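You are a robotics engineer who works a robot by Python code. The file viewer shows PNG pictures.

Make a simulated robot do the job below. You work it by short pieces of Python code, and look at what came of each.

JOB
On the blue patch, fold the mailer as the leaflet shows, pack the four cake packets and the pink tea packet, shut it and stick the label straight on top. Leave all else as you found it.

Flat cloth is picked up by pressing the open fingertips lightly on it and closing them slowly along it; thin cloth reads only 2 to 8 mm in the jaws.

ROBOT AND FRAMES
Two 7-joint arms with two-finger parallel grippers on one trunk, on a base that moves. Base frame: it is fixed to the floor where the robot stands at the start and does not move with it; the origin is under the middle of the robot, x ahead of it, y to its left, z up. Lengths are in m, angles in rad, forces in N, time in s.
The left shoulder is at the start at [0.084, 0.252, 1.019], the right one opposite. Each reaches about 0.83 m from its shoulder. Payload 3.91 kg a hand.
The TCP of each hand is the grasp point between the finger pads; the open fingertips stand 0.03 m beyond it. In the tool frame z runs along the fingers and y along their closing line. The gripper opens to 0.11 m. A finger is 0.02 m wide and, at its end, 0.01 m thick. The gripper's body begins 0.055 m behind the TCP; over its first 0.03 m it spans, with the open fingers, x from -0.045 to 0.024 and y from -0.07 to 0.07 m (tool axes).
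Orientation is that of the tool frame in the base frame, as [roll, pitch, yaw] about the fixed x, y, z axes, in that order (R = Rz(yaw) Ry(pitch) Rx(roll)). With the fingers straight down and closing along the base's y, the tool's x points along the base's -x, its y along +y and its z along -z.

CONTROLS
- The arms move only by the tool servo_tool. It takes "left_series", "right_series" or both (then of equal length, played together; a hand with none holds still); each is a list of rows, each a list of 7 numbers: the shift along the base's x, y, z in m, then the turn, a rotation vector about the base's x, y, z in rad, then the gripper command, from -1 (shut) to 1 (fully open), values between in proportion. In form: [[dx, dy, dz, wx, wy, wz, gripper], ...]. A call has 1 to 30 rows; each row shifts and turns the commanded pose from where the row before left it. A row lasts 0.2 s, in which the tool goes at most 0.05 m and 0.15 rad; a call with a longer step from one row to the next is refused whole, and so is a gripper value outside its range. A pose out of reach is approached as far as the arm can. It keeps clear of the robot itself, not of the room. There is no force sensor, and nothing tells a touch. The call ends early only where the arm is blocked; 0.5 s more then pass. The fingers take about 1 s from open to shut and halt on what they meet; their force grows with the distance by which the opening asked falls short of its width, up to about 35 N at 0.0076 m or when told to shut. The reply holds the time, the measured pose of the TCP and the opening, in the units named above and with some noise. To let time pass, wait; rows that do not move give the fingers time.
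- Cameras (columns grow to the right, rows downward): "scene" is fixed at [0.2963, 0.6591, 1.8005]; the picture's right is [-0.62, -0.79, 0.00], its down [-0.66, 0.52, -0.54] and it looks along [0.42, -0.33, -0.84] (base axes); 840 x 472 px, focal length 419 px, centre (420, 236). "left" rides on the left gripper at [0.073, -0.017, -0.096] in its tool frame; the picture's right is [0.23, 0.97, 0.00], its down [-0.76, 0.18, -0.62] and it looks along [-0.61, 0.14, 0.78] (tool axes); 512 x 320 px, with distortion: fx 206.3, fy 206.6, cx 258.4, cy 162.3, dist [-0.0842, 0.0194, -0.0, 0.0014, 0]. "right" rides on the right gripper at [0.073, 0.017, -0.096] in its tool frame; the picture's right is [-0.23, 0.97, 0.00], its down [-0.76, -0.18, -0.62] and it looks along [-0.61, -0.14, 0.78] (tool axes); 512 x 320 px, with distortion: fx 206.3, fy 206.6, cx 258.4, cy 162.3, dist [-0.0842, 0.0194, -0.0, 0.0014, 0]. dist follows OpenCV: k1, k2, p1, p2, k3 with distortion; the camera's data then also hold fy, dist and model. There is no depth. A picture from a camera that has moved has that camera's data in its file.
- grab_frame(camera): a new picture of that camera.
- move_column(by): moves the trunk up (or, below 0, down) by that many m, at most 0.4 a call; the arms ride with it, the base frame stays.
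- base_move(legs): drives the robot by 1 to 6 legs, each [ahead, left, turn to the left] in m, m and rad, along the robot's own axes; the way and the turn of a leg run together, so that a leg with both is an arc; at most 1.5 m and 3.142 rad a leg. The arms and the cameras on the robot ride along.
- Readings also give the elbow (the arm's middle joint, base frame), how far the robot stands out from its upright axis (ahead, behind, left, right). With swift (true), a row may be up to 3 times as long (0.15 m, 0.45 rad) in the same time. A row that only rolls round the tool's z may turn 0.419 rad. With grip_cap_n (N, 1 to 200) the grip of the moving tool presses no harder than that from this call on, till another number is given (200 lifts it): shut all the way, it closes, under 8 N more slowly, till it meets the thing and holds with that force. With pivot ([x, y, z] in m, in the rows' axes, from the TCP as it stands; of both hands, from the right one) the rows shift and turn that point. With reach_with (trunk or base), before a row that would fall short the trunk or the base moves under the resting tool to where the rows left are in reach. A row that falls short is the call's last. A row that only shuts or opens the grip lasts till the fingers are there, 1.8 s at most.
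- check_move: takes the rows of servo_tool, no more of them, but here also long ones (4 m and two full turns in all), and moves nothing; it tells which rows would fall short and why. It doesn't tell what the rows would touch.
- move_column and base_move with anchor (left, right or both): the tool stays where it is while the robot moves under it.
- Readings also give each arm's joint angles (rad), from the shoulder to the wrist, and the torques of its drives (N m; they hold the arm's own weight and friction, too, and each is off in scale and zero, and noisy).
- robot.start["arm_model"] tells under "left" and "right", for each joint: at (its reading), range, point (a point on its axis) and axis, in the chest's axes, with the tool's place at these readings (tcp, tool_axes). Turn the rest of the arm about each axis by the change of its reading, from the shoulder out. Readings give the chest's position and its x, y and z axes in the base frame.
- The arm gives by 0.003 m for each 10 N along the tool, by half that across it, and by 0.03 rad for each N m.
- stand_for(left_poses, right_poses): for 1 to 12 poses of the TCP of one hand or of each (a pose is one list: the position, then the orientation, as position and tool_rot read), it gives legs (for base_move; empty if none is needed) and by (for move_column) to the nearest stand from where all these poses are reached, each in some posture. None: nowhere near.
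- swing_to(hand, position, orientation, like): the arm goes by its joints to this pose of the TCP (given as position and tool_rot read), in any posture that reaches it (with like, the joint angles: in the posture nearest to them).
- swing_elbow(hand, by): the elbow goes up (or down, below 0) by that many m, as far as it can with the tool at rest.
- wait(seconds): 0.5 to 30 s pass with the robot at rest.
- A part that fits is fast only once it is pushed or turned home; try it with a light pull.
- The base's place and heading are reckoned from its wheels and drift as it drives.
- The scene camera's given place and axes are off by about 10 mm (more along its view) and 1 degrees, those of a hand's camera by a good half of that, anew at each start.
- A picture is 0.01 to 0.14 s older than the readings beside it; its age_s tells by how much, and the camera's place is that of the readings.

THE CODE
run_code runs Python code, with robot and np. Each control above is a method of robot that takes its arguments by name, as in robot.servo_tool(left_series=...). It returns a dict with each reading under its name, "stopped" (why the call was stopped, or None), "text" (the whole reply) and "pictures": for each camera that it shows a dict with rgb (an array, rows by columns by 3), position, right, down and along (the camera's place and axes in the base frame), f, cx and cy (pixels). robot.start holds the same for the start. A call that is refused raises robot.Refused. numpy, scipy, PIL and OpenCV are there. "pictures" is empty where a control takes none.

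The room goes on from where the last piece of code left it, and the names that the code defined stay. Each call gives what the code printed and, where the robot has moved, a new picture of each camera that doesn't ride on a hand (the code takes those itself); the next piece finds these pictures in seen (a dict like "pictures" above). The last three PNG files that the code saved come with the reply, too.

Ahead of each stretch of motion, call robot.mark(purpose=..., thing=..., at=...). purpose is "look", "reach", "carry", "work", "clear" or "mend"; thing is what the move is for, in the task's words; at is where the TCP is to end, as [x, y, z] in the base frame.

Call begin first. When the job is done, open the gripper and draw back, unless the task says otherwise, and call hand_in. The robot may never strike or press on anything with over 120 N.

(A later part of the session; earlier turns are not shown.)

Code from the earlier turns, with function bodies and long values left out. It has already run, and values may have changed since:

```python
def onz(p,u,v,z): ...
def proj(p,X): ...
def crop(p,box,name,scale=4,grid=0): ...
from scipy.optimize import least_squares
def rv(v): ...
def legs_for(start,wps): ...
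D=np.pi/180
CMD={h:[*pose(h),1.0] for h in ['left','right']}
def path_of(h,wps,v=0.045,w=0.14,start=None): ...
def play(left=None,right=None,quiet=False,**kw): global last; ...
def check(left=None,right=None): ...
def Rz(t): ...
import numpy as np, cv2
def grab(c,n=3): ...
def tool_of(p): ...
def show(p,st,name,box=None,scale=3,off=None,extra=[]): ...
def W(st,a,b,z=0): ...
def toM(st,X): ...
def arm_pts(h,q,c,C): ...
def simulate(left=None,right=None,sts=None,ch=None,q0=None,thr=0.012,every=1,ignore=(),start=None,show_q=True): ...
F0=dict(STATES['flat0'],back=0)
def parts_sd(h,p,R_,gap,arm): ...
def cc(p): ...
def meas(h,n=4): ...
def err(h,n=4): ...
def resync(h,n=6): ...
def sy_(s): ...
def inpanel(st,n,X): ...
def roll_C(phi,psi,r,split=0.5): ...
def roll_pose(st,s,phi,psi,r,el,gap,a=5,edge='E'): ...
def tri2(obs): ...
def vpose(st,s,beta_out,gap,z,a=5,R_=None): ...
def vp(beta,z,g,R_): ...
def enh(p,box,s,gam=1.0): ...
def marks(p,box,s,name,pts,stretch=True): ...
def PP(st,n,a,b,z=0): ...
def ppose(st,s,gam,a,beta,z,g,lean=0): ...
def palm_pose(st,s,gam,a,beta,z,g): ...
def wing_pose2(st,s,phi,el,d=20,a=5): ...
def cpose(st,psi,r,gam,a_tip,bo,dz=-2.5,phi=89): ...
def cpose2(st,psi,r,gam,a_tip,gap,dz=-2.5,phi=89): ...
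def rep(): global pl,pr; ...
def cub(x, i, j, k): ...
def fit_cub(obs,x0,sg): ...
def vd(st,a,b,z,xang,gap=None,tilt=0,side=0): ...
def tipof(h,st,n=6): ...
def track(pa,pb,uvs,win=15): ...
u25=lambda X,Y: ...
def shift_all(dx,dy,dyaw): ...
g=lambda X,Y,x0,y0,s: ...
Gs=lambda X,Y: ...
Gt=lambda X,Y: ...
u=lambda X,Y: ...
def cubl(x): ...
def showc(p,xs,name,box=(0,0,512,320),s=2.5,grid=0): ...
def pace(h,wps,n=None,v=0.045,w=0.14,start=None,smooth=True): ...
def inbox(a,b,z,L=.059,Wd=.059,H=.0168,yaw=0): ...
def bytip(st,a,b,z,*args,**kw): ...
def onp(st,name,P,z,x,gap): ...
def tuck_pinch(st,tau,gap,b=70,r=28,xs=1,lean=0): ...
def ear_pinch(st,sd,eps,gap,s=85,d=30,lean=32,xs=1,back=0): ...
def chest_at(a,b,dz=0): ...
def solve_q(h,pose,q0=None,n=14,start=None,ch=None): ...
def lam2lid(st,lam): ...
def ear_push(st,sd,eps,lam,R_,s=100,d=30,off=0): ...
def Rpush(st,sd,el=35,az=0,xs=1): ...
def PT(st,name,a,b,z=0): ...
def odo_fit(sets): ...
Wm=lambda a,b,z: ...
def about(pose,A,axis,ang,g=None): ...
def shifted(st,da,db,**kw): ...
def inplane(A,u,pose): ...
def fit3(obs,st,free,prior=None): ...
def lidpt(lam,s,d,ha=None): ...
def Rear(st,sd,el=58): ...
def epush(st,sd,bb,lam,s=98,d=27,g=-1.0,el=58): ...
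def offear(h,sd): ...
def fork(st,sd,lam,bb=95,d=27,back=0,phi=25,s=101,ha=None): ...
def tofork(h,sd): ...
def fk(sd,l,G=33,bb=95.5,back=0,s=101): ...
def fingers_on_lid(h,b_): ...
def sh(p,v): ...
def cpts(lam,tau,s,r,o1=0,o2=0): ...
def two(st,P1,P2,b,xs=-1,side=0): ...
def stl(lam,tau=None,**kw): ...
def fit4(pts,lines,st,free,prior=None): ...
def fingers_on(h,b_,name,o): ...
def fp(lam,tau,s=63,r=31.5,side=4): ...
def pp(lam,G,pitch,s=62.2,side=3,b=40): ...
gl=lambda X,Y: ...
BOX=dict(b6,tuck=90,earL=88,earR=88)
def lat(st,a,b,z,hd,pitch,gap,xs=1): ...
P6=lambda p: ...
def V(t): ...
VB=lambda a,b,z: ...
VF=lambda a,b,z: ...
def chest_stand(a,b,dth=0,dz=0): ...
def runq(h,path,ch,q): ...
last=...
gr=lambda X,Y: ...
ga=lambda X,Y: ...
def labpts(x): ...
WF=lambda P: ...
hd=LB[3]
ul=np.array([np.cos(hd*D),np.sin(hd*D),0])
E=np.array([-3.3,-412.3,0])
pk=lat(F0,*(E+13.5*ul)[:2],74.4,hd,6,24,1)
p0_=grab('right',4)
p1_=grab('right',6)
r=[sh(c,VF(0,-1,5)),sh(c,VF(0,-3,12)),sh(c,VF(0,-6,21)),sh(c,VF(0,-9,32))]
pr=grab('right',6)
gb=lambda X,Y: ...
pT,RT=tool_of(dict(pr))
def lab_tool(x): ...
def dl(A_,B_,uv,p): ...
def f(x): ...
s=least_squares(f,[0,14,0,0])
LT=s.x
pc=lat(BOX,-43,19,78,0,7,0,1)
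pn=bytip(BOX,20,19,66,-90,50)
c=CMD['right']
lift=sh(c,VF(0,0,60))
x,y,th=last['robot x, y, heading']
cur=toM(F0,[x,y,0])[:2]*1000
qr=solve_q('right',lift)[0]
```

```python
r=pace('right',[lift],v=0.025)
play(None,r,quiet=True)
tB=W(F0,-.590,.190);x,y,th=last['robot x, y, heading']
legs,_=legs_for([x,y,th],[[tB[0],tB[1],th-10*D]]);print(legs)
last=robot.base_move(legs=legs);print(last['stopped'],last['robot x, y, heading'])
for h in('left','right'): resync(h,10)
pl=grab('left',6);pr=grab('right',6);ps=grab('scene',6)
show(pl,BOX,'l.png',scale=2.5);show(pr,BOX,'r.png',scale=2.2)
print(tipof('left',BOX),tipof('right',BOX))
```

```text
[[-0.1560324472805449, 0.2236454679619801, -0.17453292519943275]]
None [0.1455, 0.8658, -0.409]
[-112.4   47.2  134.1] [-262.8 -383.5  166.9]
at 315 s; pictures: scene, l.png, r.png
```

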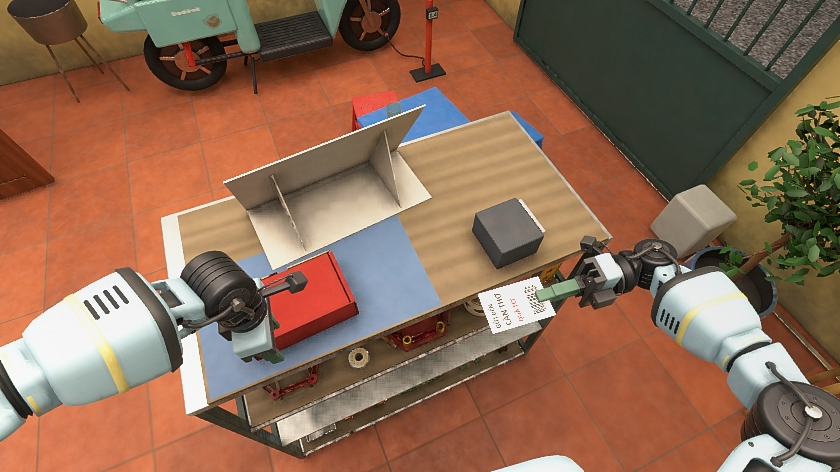

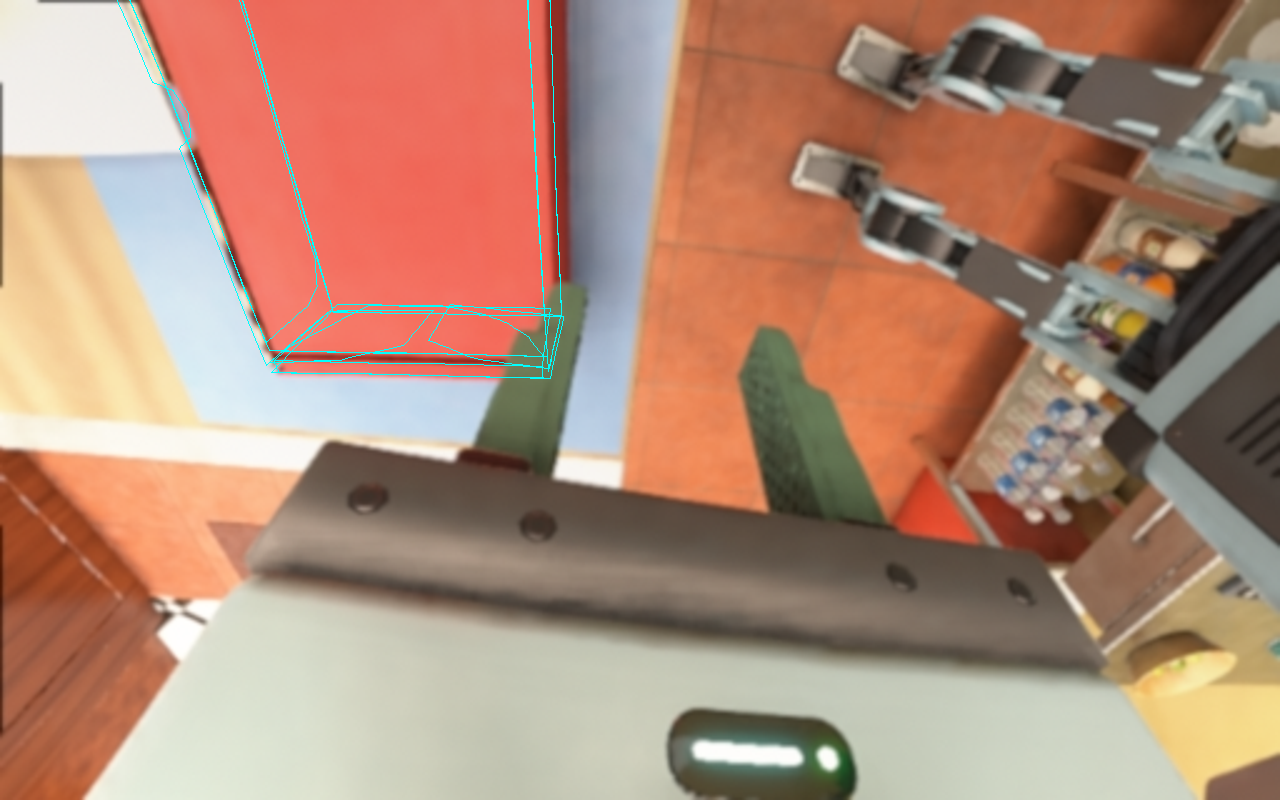

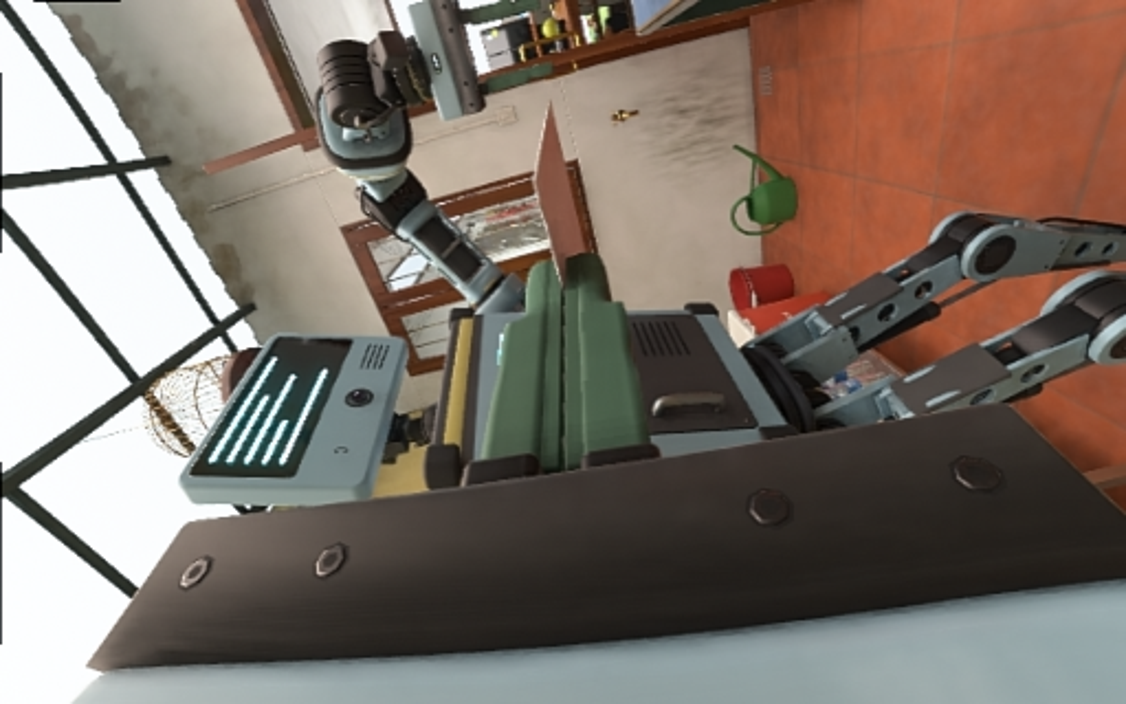

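```python
crop(pl,(30,0,260,170),'l.png',scale=5.5,grid=10)
crop(ps,(240,230,380,370),'s.png',scale=7,grid=10)
```

```text
at 315 s; pictures: l.png, s.png
```

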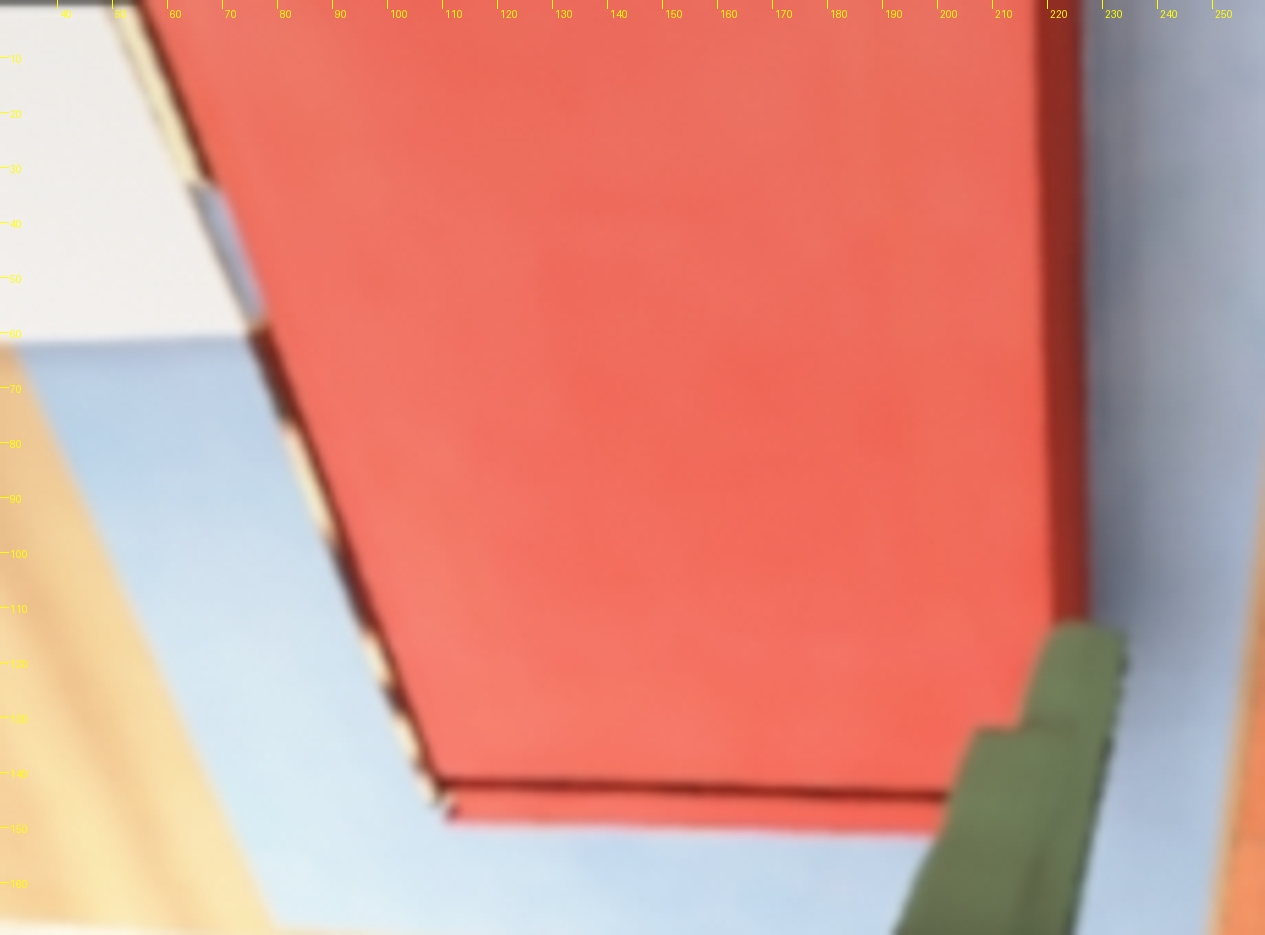

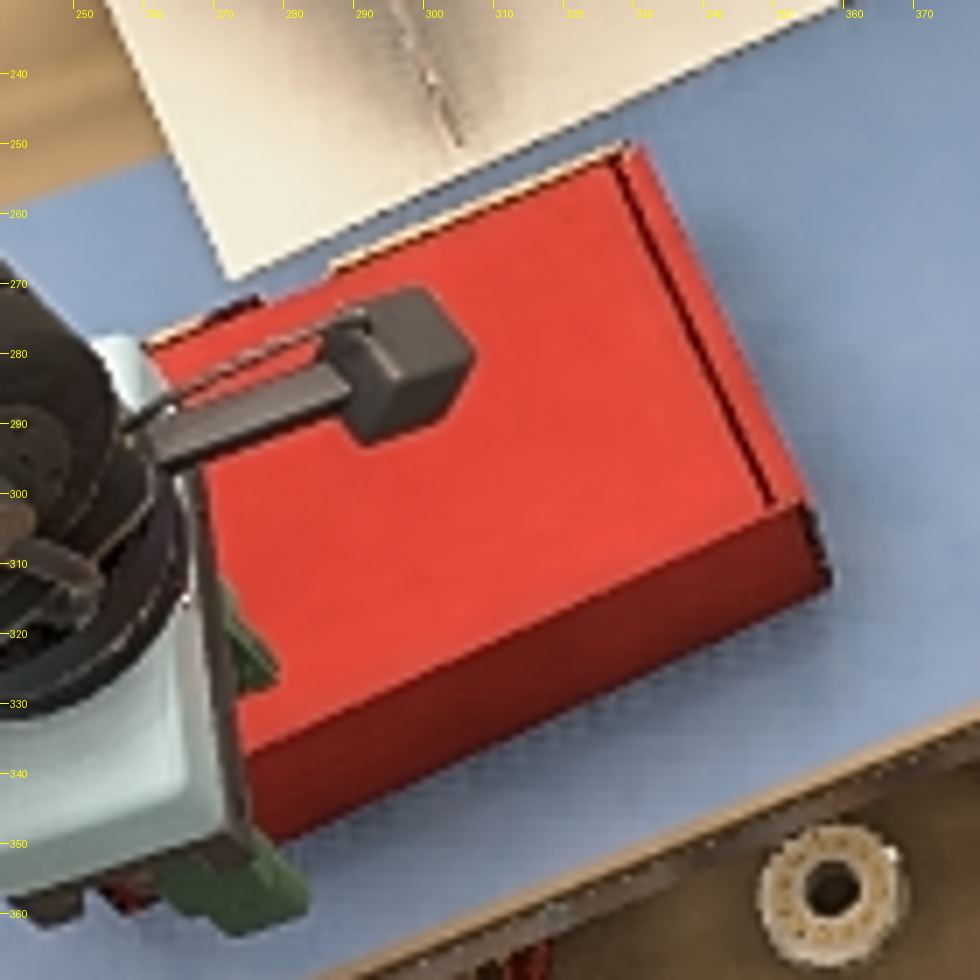

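```python
gl=lambda X,Y:g(X,Y,30,0,5.5)
lines=[(pl,'lid',(-259.3,-97,-1.1),(-259.3,97,-1.1),[gl(152,10),gl(245,265),gl(360,580),gl(435,765)]),
(pl,'lid',(-128.2,-97,-0.8),(-128.2,97,-0.8),[gl(1036,10),gl(1055,610)]),(pl,'lid',(-128.8,97.1,-1.1),(-258.5,97.1,-1.1),[gl(460,777),gl(930,791)]),
(pl,'base',(-66.5,-97,-0.5),(-66.5,97,-0.5),[gl(1084,10),gl(1091,610)])]
pts=[(pl,'front',(128.1,-10.8,0),gl(200,185)),(pl,'front',(128.1,10.8,0),gl(255,332)),(pl,'front',(128.1,105.4,0),gl(437,802))]
b7=fit4(pts,lines,BOX,['x','y','yaw','back','lid','front','zz'],prior={'back':1,'front':1,'lid':2,'zz':.003});print(180-b7['back']-b7['lid'])
BOX=dict(b7,zz=0.9442)
def labpose(a,b,z,yaw,pitch):
    """hand pose that puts the label's far edge centre at BOX (a,b,z), label heading yaw, pitched down"""
    h=lat(BOX,0,0,0,yaw,pitch,0,1);R_=h[1]@(rv([LT[3]*D,0,0])@rv([0,LT[2]*D,0])).T
    P=lab_tool(LT);Fe=(P[0]+P[1])/2
    return [W(BOX,a/1000,b/1000,z/1000)-R_@Fe/1000,R_,-1.0]
hov=labpose(55,19,92,0,7);print(np.round(toM(BOX,hov[0]+hov[1][:,2]*.03)*1000,1))
mid=lat(BOX,-135,-150,140,40,7,0,1)
r=pace('right',[mid,sh(hov,VB(-12,-25,12)),hov],w=0.09,v=0.035)
lh=two(BOX,np.array([-6.,140]),np.array([43.,131.5]),22,-1,side=3);lh[2]=CMD['left'][2]
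l=pace('left',[lh],n=10)
print(len(r));simulate(l,r,BOX,thr=0.04);print(check(l,r))
print(check(None,r+[labpose(56,19,66,0,7),sh(labpose(56,19,66,0,7),VB(-30,0,5))]))
```

```text
res [ 0.1 -0.3  0.2 -0.4  0.1  0.7 -0.4  0.4  0.6 -0.2  0.2 -0.1  0.2  0.1 -0.5 -0.4]
x=0.7283±0.00082, y=0.687±0.00064, yaw=-0.1737±0.0061, back=89.95±0.69, lid=89.96±0.72, front=86.7±0.89, zz=0.9447±0.0015 | in BOX [-5.5  1.   0.5] yaw -0.63
0.09024543091116755
[-43.9  16.2 104. ]
17
   ('right', 'fingers', 'L') 37.3 mm @16
   ('right', 'fingers', 'back') 28.5 mm @16
   ('right', 'fingers', 'lid') 28.5 mm @16
left q end [ 2.06 -0.06 -2.16  0.41 -0.79  1.66 -0.94] margin [0.57 0.34 0.38 0.37 1.96 0.34 2.06] elbow [-0.207  0.345  0.338]
right q end [ 0.75 -0.05 -0.9   1.8  -0.63 -1.06 -0.74] margin [0.95 0.35 0.47 0.34 2.21 0.66 1.99] elbow [-0.43  -0.042 -0.004]
every row is in reach
every row is in reach
at 315 s; pictures: scene
```

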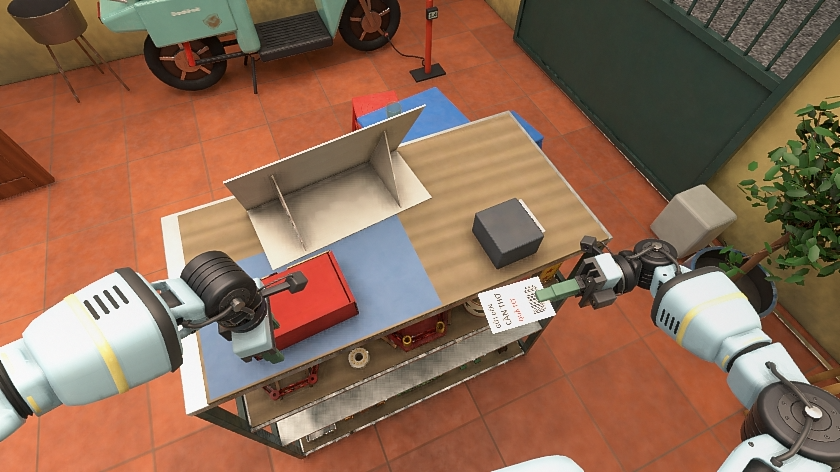

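```python
P=lab_tool(LT);uu,vv=np.meshgrid(np.linspace(0,1,12),np.linspace(0,1,16))
LC=(P[2]+uu.ravel()[:,None]*(P[3]-P[2])+vv.ravel()[:,None]*(P[1]-P[2]))/1000
ll=l+[l[-1]]*(len(r)-len(l));dm=[]
for pr_,pl_ in zip(r,ll):
    X=LC@pr_[1].T+pr_[0];dm.append(parts_sd('left',pl_[0],pl_[1],0.05,None)['fingers'](X).min())
print(np.round(np.array(dm)*1000))
if min(dm)>0.012:
    robot.mark(purpose='carry',thing='label',at=[float(v) for v in labpose(56,19,66,0,7)[0]])
    play(l,r)
    pl=grab('left',6);pr=grab('right',8)
    pT,RT=meas('right',10);LP=[pT+RT@p/1000 for p in lab_tool(LT)]
    print(np.round([toM(BOX,p)*1000 for p in LP],1))
    show(pl,BOX,'l.png',scale=2.5);show(pr,BOX,'r.png',scale=2.5)
    marks(pl,(130,0,430,200),4,'l2.png',[(p,str(i),'blue') for i,p in enumerate(LP)],stretch=False)
```

```text
[310. 276. 241. 207. 174. 143. 112.  84.  68.  55.  39.  30.  27.  26.  27.  25.  36.]
t=320.0 stopped=None
 left p=[0.755  0.7079 1.1068] err(mm)=[-0.4  1.8 -1.4] rot_err=[-0.003 -0.002 -0.   ] gap=0.0497 q=[ 2.06 -0.04 -2.13  0.44 -0.82  1.65 -0.92] tq=[15.6  1.4  3.7 -4.5  0.2  0.1  0.1]
 right p=[0.6578 0.7143 1.0507] err(mm)=[-0.9 -2.  -1.4] rot_err=[0.001 0.002 0.002] gap=0.0000 q=[ 0.8   0.   -0.95  1.81 -0.6  -1.09 -0.67] tq=[13.8 -7.2  3.1  5.4 -0.7  0.5 -0.2]
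 left joints allow a turn about the tool's z of: [2.094, -4.014] | right joints allow a turn about the tool's z of: [0.698, -4.014]
[[ 56.  -21.8  89.9]
 [ 55.8  55.8  90.3]
 [-59.7  55.5 104.5]
 [-59.5 -22.1 104.1]]
at 320 s; pictures: scene, l.png, r.png, l2.png
```

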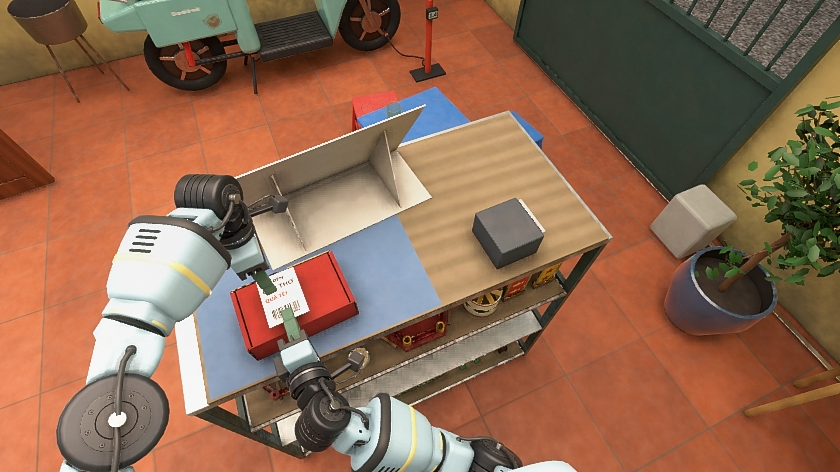

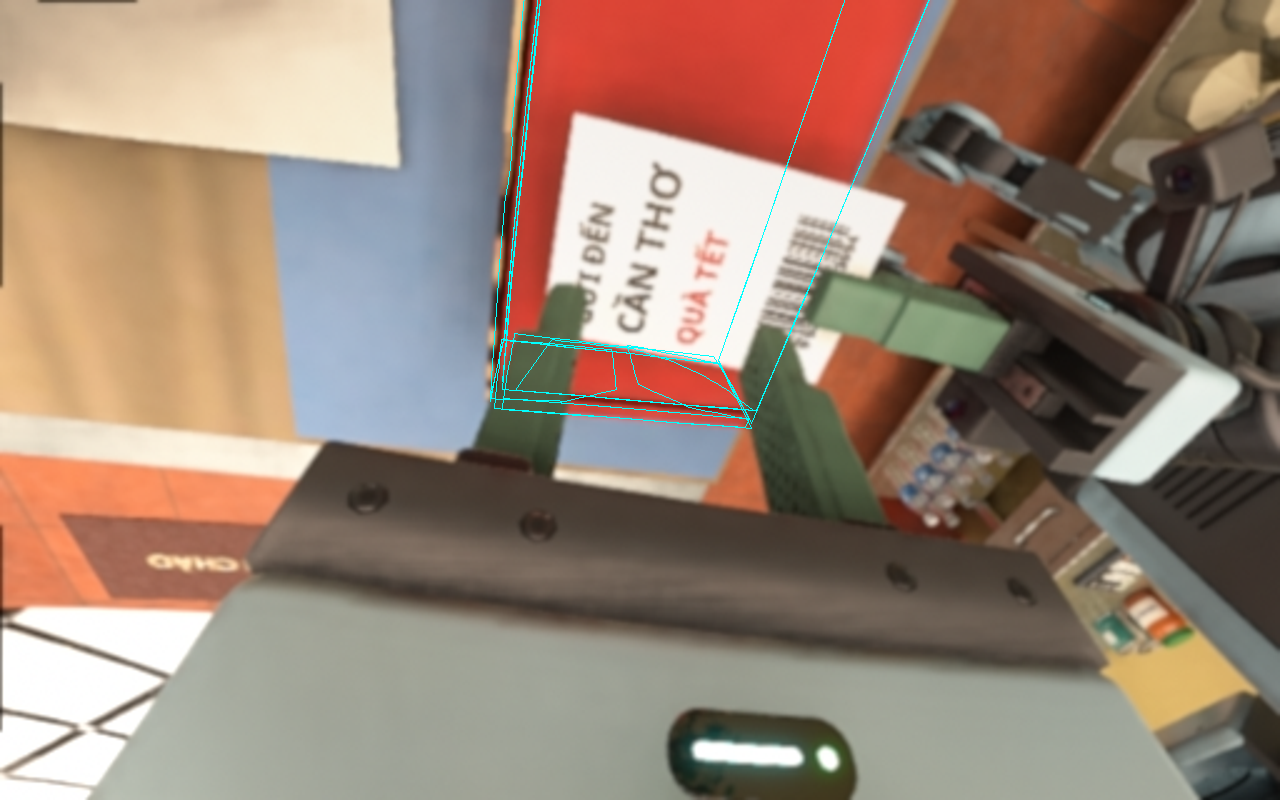

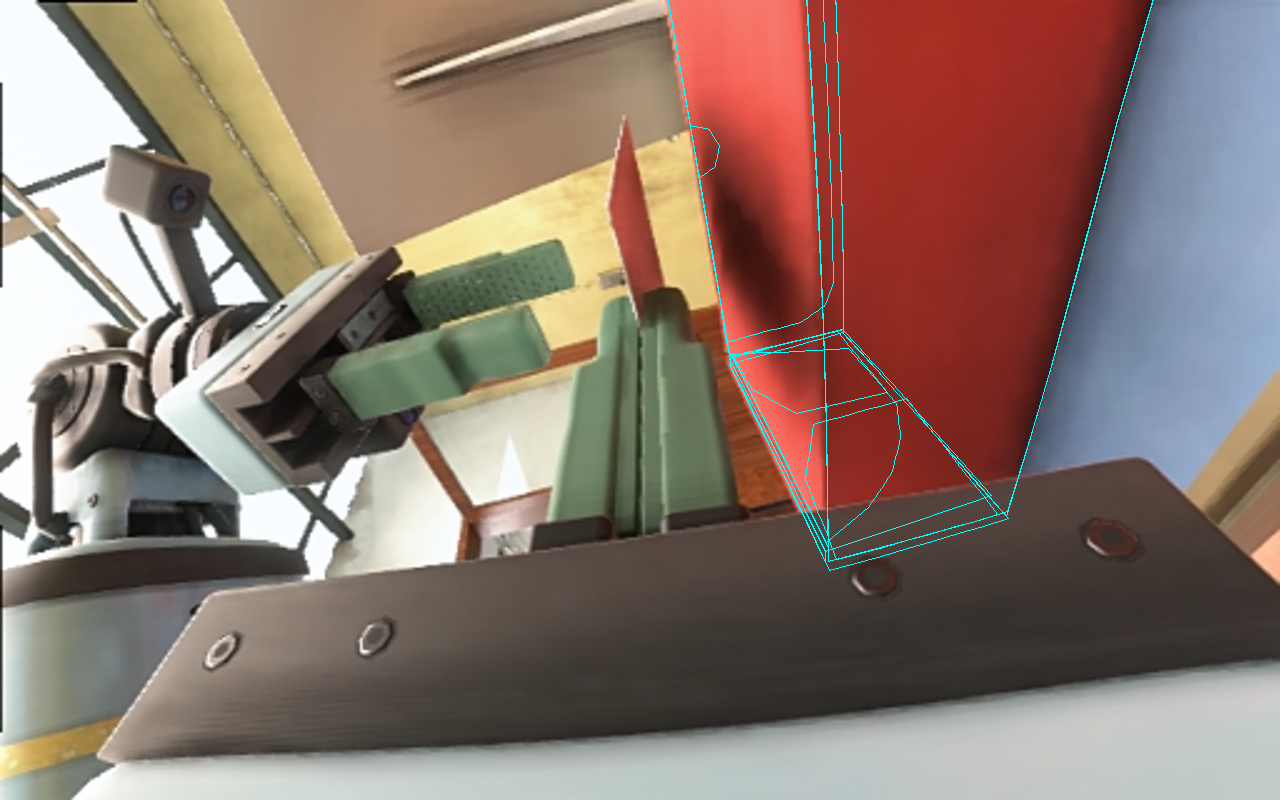

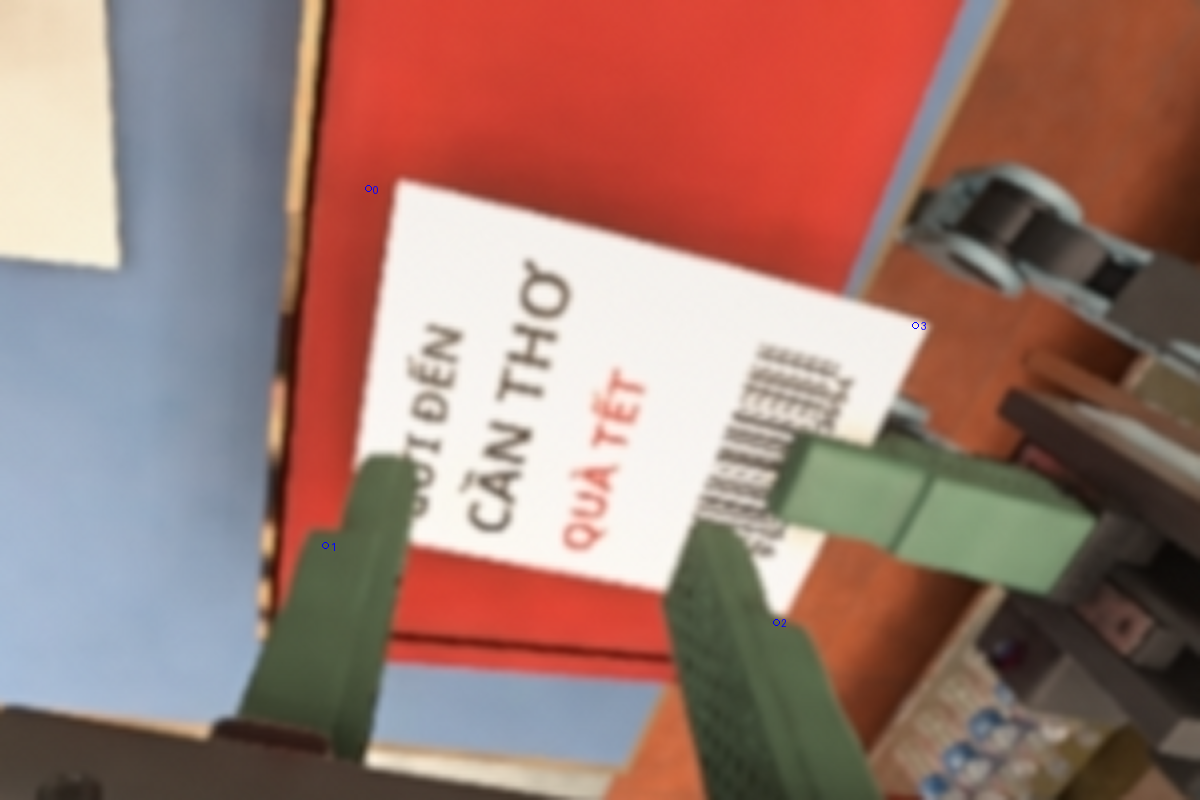

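```python
gl=lambda X,Y:g(X,Y,130,0,4)
lines=[(pl,'lid',(-259.3,-97,-1.1),(-259.3,97,-1.1),[gl(333,10),gl(312,220),gl(294,430),gl(279,610)]),
(pl,'lid',(-129.3,-97,-0.8),(-129.3,97,-0.8),[gl(963,5),gl(847,290)]),(pl,'lid',(-128.8,97.1,-1.1),(-258.5,97.1,-1.1),[gl(395,633),gl(665,654)]),
(pl,'front',(128.1,-97,0),(128.1,97,0),[gl(314,10),gl(296,200),gl(275,440),gl(263,620)])]
pts=[(pl,'front',(128.1,-10.8,0),gl(296,213)),(pl,'front',(128.1,10.8,0),gl(287,315)),(pl,'front',(128.1,105.4,0),gl(262,637))]
b8=fit4(pts,lines,BOX,['x','y','yaw','back','lid','front','zz'],prior={'back':.5,'front':1,'lid':.5,'zz':.003})
def lab3(x):
    Rr=Rz(x[3]*D)@rv([0,x[4]*D,0]);c=np.array(x[:3])
    return [c+Rr@np.array([sa*x[6]/2,sb*x[5]/2,0]) for sa,sb in[(1,-1),(1,1),(-1,1),(-1,-1)]]
WB=lambda P,st=None:W(st or b8,*(np.array(P)/1000))
for sz in(0.3,5):
    def f(x):
        P=[WB(p) for p in lab3(x)]
        return np.r_[proj(cc(pl),P[0])[0]-gl(399,179),proj(cc(pl),P[3])[0]-gl(931,322),dl(P[0],P[1],gl(356,465),pl),dl(P[1],P[2],gl(412,544),pl),dl(P[1],P[2],gl(662,592),pl),dl(P[2],P[3],gl(787,612),pl),dl(P[2],P[3],gl(875,435),pl),dl(P[0],P[3],gl(660,249),pl),(x[2]-97.2-(b8['zz']-.9442)*1000)/sz,(x[4]-7)/.7,(x[5]-77.6)/(3 if sz<1 else .3),(x[6]-116.3)/(3 if sz<1 else .3)]
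    s=least_squares(f,[-2,17,97,0,7,77.6,116.3]);print(np.round(s.x,1),np.round(s.fun,1));print(np.round(lab3(s.x),1))
    if sz<1: LS=s.x
```

```text
res [-0.3 -0.3 -0.2 -0.8  0.1  1.3  0.5  0.3 -0.1  0.  -0.4 -0.7  0.2  0.7 -0.1  0.   0.3  0.2]
x=0.729±0.00058, y=0.6867±0.00087, yaw=-0.1728±0.0053, back=90.03±0.45, lid=90±0.48, front=86.81±0.58, zz=0.9446±0.0013 | in BOX [ 0.7 -0.3  0.4] yaw 0.05
[ -6.2  14.5  97.6  -0.7   7.   76.2 114. ] [-0.1  0.1 -0.2  0.3 -0.1 -0.3  0.1 -0.2 -0.2  0.6 -0.1 -0.  -0.5 -0.8]
[[ 49.9 -24.3  90.6]
 [ 50.8  51.9  90.6]
 [-62.3  53.3 104.5]
 [-63.2 -22.9 104.5]]
[ -7.6  15.6  94.1  -0.7   7.   77.6 116.3] [-0.1  0.2 -0.2  0.4 -0.1 -0.2  0.2 -0.2 -0.2  0.6 -0.7 -0.   0.  -0.1]
[[ 49.7 -23.8  87.1]
 [ 50.6  53.8  87.1]
 [-64.8  55.1 101.2]
 [-65.8 -22.5 101.2]]
at 320 s; pictures: none, as the robot has not moved
```

```python
BOX=dict(b8,zz=0.9442)
resync('right',12);resync('left',12)
def move_label(cur,x,tgt_far,yaw,pitch):
    """rigid hand move that takes the label from its seen pose x to far-edge centre tgt_far"""
    P=lab3(x);Fe=WB((P[0]+P[1])/2,BOX);Rb=Rz(BOX['yaw'])
    dR=Rb@Rz(yaw*D)@rv([0,pitch*D,0])@(Rz(x[3]*D)@rv([0,x[4]*D,0])).T@Rb.T
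    return [WB(tgt_far,BOX)+dR@(cur[0]-Fe),dR@cur[1],cur[2]]
x0=LS.copy();x0[0]=-6.6;x0[1]=14.8;x0[2]=97.0
t1=move_label(CMD['right'],x0,(55.5,18.5,70.5),0,8.5)
r=pace('right',[t1],n=4)
def pin(z,pitch,a=44,b=19,G=50,side=1):
    P2=np.array([a,z]);P1=P2-G*np.array([np.cos(pitch*D),-np.sin(pitch*D)]);p=two(BOX,P1,P2,b,-1,side=side);p[2]=CMD['left'][2];return p
l=pace('left',[pin(90,13,a=40)],n=4)
simulate(l,r,BOX,thr=0.04);t=check(l+[pin(66,13,a=40)],r+[r[-1]]);print(t)
if 'every row is in reach' in t:
    play(l,r)
    pl=grab('left',6);pr=grab('right',8)
    crop(pl,(170,0,420,200),'l.png',scale=5,grid=10);crop(pr,(190,0,330,190),'r.png',scale=6,grid=10)
    print(err('left',8),err('right',8))
```

```text
('left', 'IK', '-') -3.9 mm @2
   ('left', 'fingers', 'front') 30.2 mm @3
   ('left', 'fingers', 'lid') 22.2 mm @3
   ('left', 'fingers', 'tuck') 26.6 mm @3
   ('right', 'body', 'table') 34.9 mm @3
   ('right', 'fingers', 'L') 18.9 mm @3
   ('right', 'fingers', 'back') 9.9 mm @3
   ('right', 'fingers', 'lid') 9.9 mm @3
left q end [ 1.91 -0.19 -2.15  0.1  -0.84  1.77 -1.05] margin [0.94 0.21 0.42 0.06 2.02 0.24 1.96] elbow [-0.219  0.304  0.289]
right q end [ 0.8  -0.   -0.96  1.76 -0.59 -1.06 -0.65] margin [1.95 0.4  1.61 0.72 2.26 0.92 2.34] elbow [-0.419 -0.058  0.004]
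left hand would fall short: row 3 (row 3: the arm is stretched; short by 0.011 m and 0.017 rad; the last pose is in reach with the trunk moved by -0.05 m; with reach_with the robot looks for a place from which the rows are in reach)
at 320 s; pictures: scene
```

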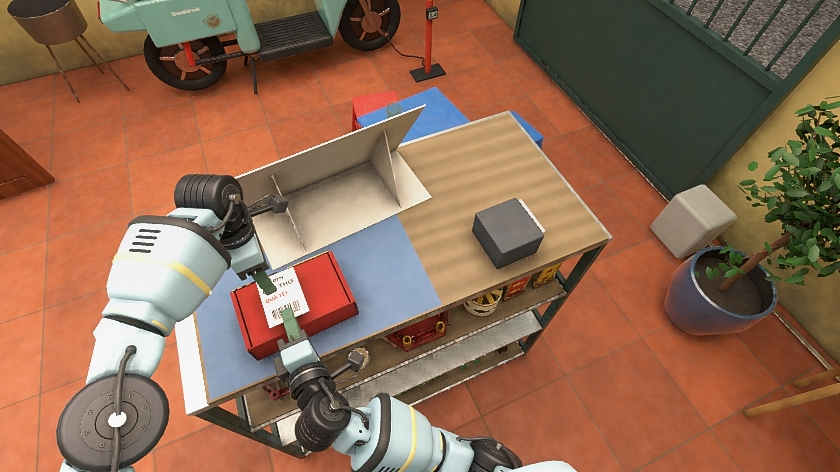

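```python
def pin(z,a=42,b=19,pitch=2,side=1):
    e=np.array([np.cos(pitch*D),-np.sin(pitch*D)]);M=np.array([a,z]);p=two(BOX,M-e,M+e,b,-1,side=side);p[2]=-1.0;return p
l=pace('left',[pin(90)],n=5);r=pace('right',[t1],n=5)
simulate(l,r,BOX,thr=0.04);t=check(l+[pin(66)],r+[r[-1]]);print(t)
if 'every row is in reach' in t:
    play(l,r)
    pl=grab('left',6);pr=grab('right',8)
    crop(pl,(170,0,440,200),'l.png',scale=4.5,grid=10);crop(pr,(190,0,330,190),'r.png',scale=6,grid=10)
    print(err('left',8),err('right',8))
```

```text
('left', 'fingers', 'front') 30.1 mm @4
   ('left', 'fingers', 'lid') 24.1 mm @4
   ('left', 'fingers', 'tuck') 27.0 mm @4
   ('right', 'body', 'table') 34.9 mm @4
   ('right', 'fingers', 'L') 39.5 mm @0
   ('right', 'fingers', 'back') 9.9 mm @4
   ('right', 'fingers', 'lid') 9.9 mm @4
left q end [ 2.01 -0.06 -2.19  0.47 -0.89  1.48 -0.9 ] margin [0.91 0.34 0.38 0.41 1.97 0.39 2.08] elbow [-0.205  0.346  0.323]
right q end [ 0.8  -0.   -0.96  1.76 -0.59 -1.06 -0.65] margin [1.95 0.4  1.61 0.72 2.26 0.92 2.34] elbow [-0.419 -0.058  0.004]
every row is in reach
t=322.1 stopped=None
 left p=[0.7736 0.6981 1.0647] err(mm)=[-1.1 -0.4  1.8] rot_err=[0.001 0.006 0.004] gap=0.0197 q=[ 2.01 -0.07 -2.18  0.44 -0.9   1.5  -0.91] tq=[15.   0.9  2.9 -4.2  0.2  0.  -0.1]
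 right p=[0.6653 0.7155 1.0362] err(mm)=[-0.3 -0.1  2.3] rot_err=[-0.004  0.003 -0.005] gap=0.0000 q=[ 0.8  -0.01 -0.95  1.76 -0.58 -1.07 -0.66] tq=[13.6 -7.7  2.8  5.  -0.8  0.4 -0.2]
 left joints allow a turn about the tool's z of: [2.094, -3.84] | right joints allow a turn about the tool's z of: [0.698, -3.84]
(array([-0.0271,  0.7602,  2.0912]), array([0.0019, 0.0033, 0.0051])) (array([-1.053 ,  2.0397,  2.3042]), array([-0.004 ,  0.0032, -0.0041]))
at 323 s; pictures: scene, l.png, r.png
```

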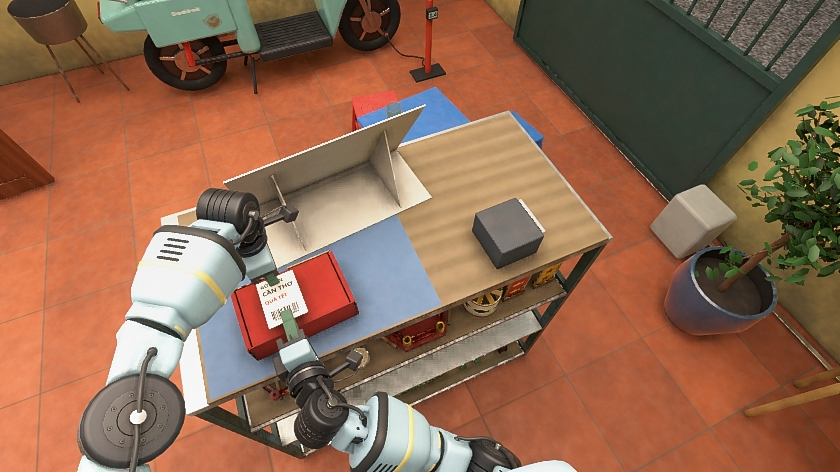

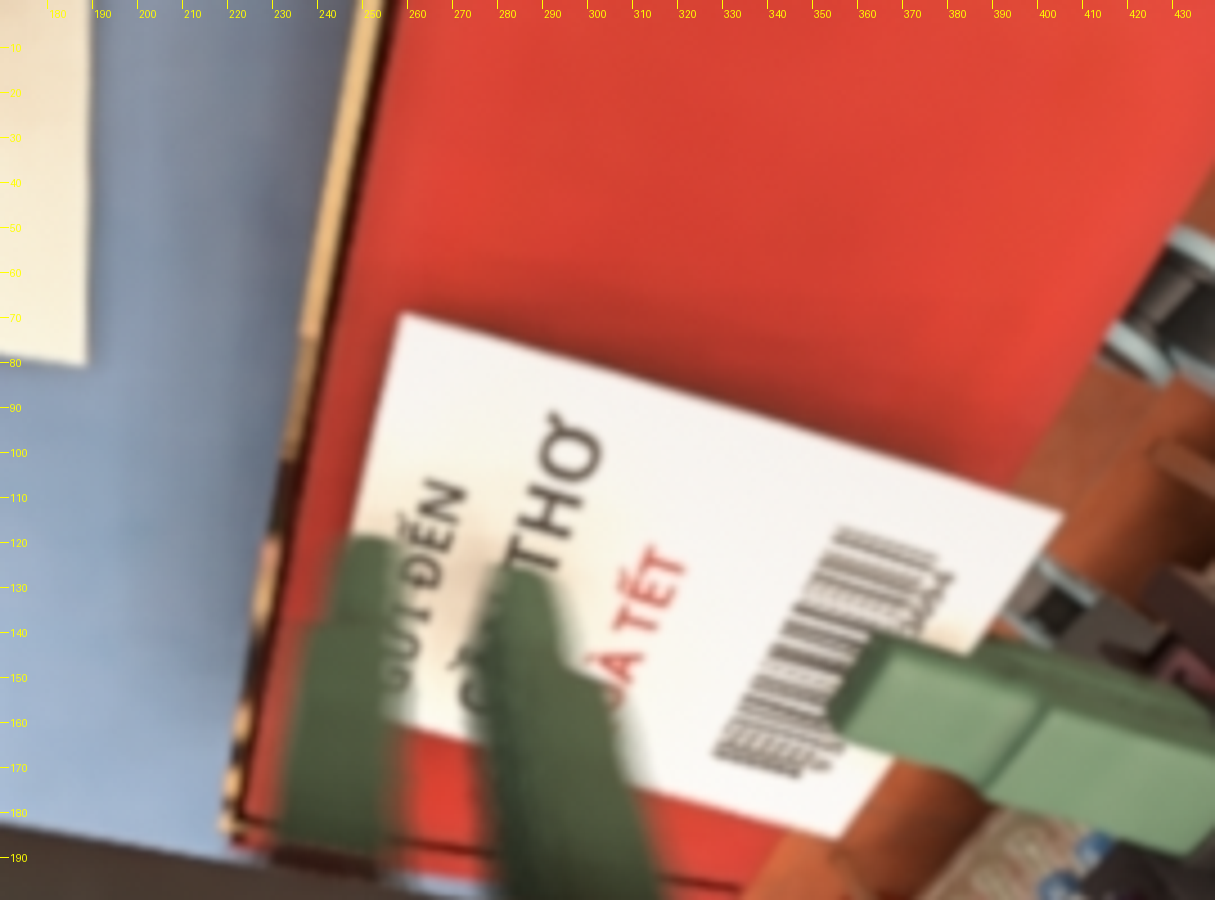

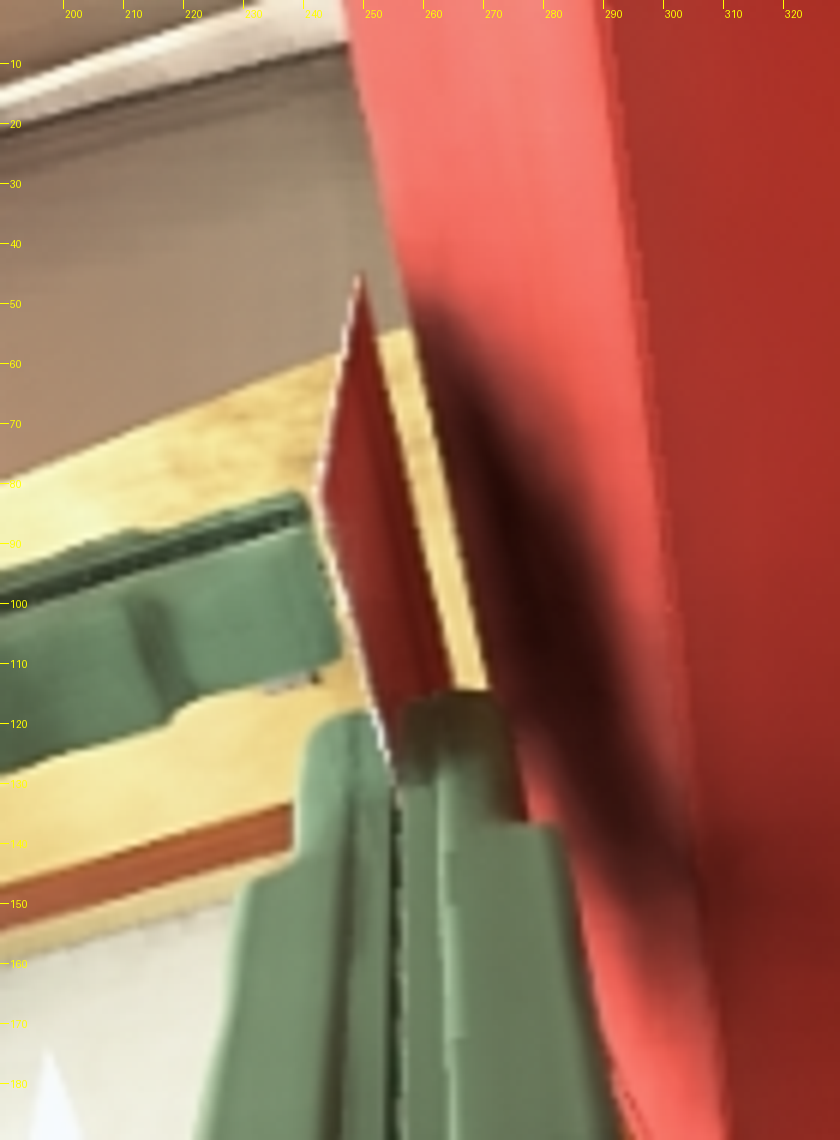

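```python
pl=grab('left',8);pr=grab('right',8);pl['gap']=0
crop(pl,(170,0,440,200),'l.png',scale=4.5,grid=10)
pL,RL=meas('left',12)
tips=[pL+RL@np.array([sx*.0095,sy*.008,.0287]) for sx in(1,-1) for sy in(1,-1)]
marks(pr,(210,30,300,140),9,'r.png',[(p,str(i),'blue') for i,p in enumerate(tips)]+[(PT(BOX,'lid',-259.3,b_,-1.1),'.','cyan') for b_ in(-20,0,20,40,60)],stretch=False)
print(np.round([toM(BOX,p)*1000 for p in tips],1))
```

```text
[[33.8 10.2 92.6]
 [49.8 10.3 91.9]
 [33.7 29.2 92.2]
 [49.7 29.3 91.6]]
at 323 s; pictures: l.png, r.png
```

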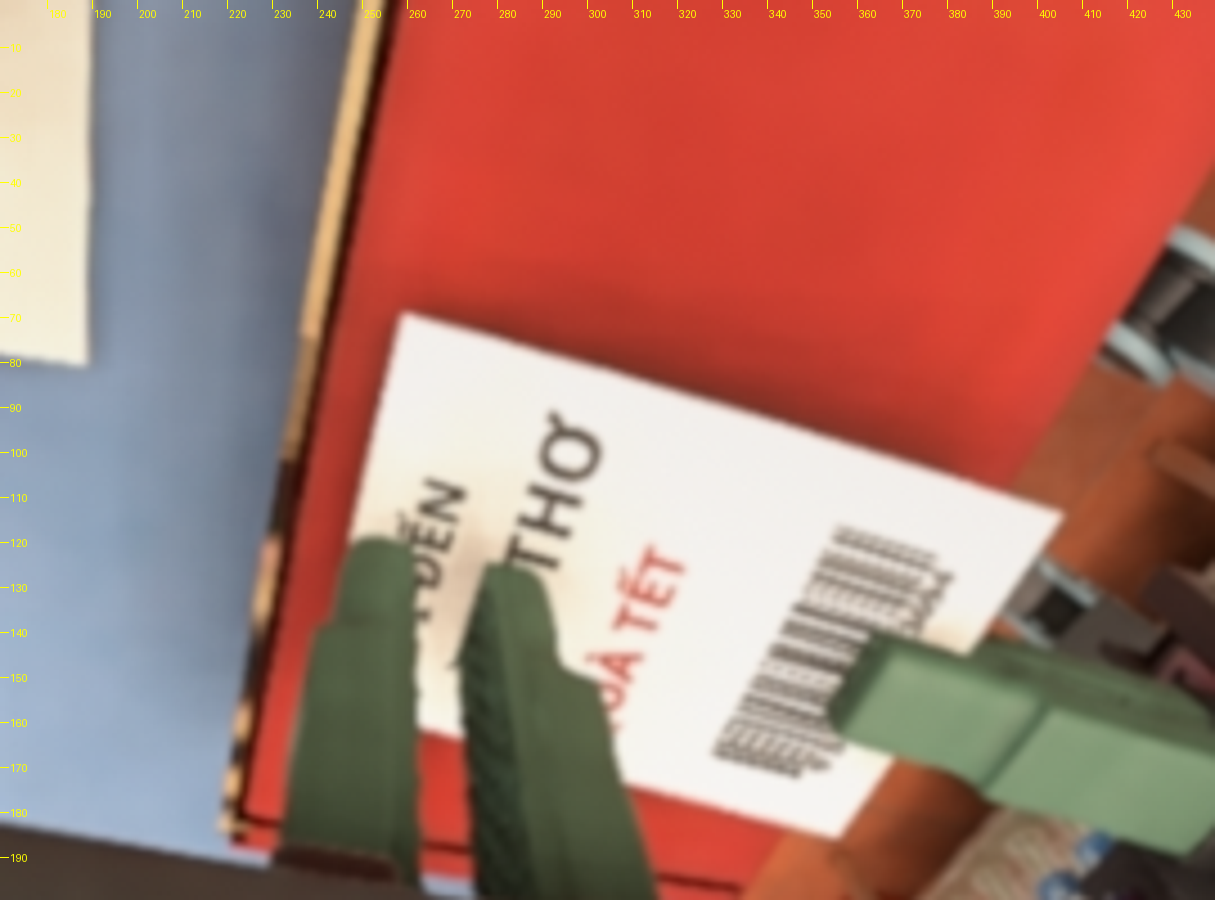

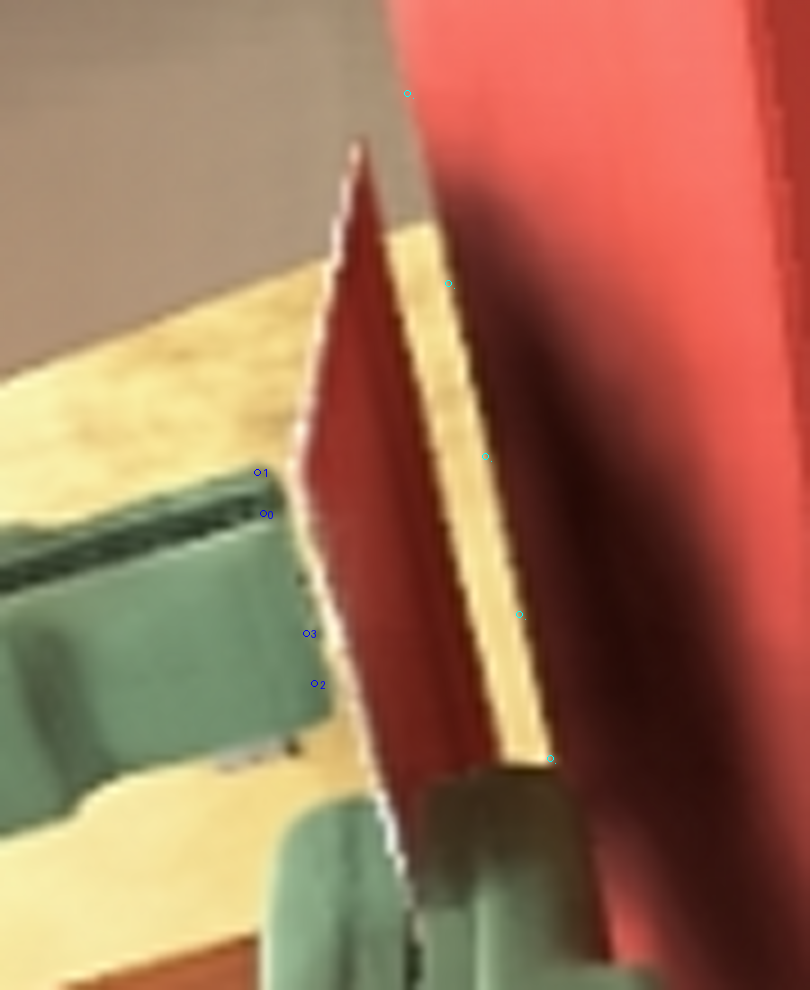

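```python
rr=robot.grab_frame(camera='left');print({k:v for k,v in rr.items() if 'gap' in k or k=='clock'})
gl=lambda X,Y:g(X,Y,170,0,4.5)
lines=[(pl,'lid',(-259.3,-97,-1.1),(-259.3,97,-1.1),[gl(397,10),gl(344,270),gl(290,570),gl(249,800)]),
(pl,'lid',(-129.3,-97,-0.8),(-129.3,97,-0.8),[gl(1212,175),gl(1010,490),gl(760,870)]),(pl,'lid',(-128.8,97.1,-1.1),(-258.5,97.1,-1.1),[gl(260,819),gl(450,843),gl(720,881)]),
(pl,'front',(128.1,-97,0),(128.1,97,0),[gl(368,10),gl(313,320),gl(265,600),gl(232,790)])]
pts=[(pl,'front',(128.1,-10.8,0),gl(310,335)),(pl,'front',(128.1,10.8,0),gl(290,462)),(pl,'front',(128.1,105.4,0),gl(226,830))]
b8=fit4(pts,lines,BOX,['x','y','yaw','back','lid','front','zz'],prior={'back':.5,'front':1,'lid':.5,'zz':.003})
def f(x):
    P=[WB(p) for p in lab3(x)]
    return np.r_[proj(cc(pl),P[0])[0]-gl(402,311),proj(cc(pl),P[3])[0]-gl(1064,515),proj(cc(pl),P[2])[0]-gl(839,839),dl(P[0],P[1],gl(352,535),pl),dl(P[1],P[2],gl(425,729),pl),dl(P[1],P[2],gl(635,785),pl),dl(P[0],P[3],gl(730,409),pl),(x[2]-81.2-(b8['zz']-.9442)*1000)/.5,(x[4]-8.5)/.7,(x[5]-76.5)/2,(x[6]-114.5)/2]
s=least_squares(f,[-2,17,81,0,8.5,77,115]);LS=s.x;print(np.round(s.x,2),np.round(s.fun,1));print(np.round(lab3(s.x),1))
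pT,RT=meas('right',12);print(np.round([toM(b8,pT+RT@p/1000)*1000 for p in lab_tool(LT)],1))
```

```text
{}
res [ 0.  -0.1 -0.3 -1.2 -0.   0.9  0.1  0.6  0.  -0.1 -1.3 -0.3  0.6 -0.3  0.6  0.6  0.3 -0.1 -0.2  0.2]
x=0.7291±0.00054, y=0.6869±0.00078, yaw=-0.1693±0.0043, back=90.1±0.41, lid=90.04±0.44, front=86.92±0.54, zz=0.9451±0.00094 | in BOX [0.1 0.3 0.9] yaw 0.20
[ -0.23  18.63  82.    -0.53   8.48  75.54 113.68] [ 0.1  0.2  0.3  0.  -0.1  0.  -0.4 -0.2 -0.   0.2 -0.1 -0.  -0.5 -0.4]
[[ 55.6 -19.7  73.6]
 [ 56.3  55.9  73.6]
 [-56.1  56.9  90.4]
 [-56.8 -18.6  90.4]]
[[ 59.5 -16.3  72.3]
 [ 59.   61.3  72.4]
 [-55.9  60.6  89.9]
 [-55.5 -17.   89.9]]
at 323 s; pictures: none, as the robot has not moved
```

```python
BOX=dict(b8,zz=0.9442)
cR=CMD['right'];A=WB((0,18.6,81),BOX)
t2=sh(about(cR,A,[0,0,1],0.5),VB(0,0,-6.8))
r=pace('right',[t2],n=3);l=pace('left',[sh(CMD['left'],VB(1.5,0,-17.5))],n=4)
robot.mark(purpose='carry',thing='label (lay on the lid)',at=[float(v) for v in t2[0]])
play(l,r)
pl=grab('left',6);pr=grab('right',8)
pL,RL=meas('left',12);GL=last['left_finger_gap']/2
tips=[pL+RL@np.array([sx*.0095,sy*(.008+GL),.030]) for sx in(1,-1) for sy in(1,-1)]
print(np.round([toM(BOX,p)*1000 for p in tips],1),err('left',8),err('right',8))
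crop(pl,(170,0,440,200),'l.png',scale=4.5,grid=10)
marks(pr,(210,30,310,170),7,'r.png',[(p,str(i),'blue') for i,p in enumerate(tips)]+[(PT(BOX,'lid',-259.3,b_,-1.1),'.','cyan') for b_ in(-20,0,20,40,60)],stretch=False)
```

```text
t=324.0 stopped=None
 left p=[0.7747 0.6977 1.0456] err(mm)=[-1.5 -0.5  0.2] rot_err=[0.001 0.006 0.004] gap=0.0003 q=[ 1.98 -0.07 -2.18  0.44 -0.91  1.48 -0.91] tq=[15.8  1.3  3.7 -4.5  0.1 -0.1 -0. ]
 right p=[0.6662 0.7157 1.0302] err(mm)=[0.7 0.7 3.1] rot_err=[-0.002  0.001 -0.004] gap=0.0000 q=[ 0.8   0.   -0.96  1.75 -0.59 -1.05 -0.65] tq=[13.5 -7.8  2.8  5.3 -0.7  0.3 -0.2]
 left joints allow a turn about the tool's z of: [2.094, -3.84] | right joints allow a turn about the tool's z of: [0.698, -4.014]
[[35.2  9.3 72.3]
 [51.4  9.3 71.6]
 [35.1 28.3 72. ]
 [51.4 28.3 71.3]] (array([0.0676, 0.1111, 0.5729]), array([0.0039, 0.0067, 0.0051])) (array([1.392 , 3.1029, 3.6908]), array([-0.0035,  0.0026, -0.0028]))
at 324 s; pictures: scene, l.png, r.png
```

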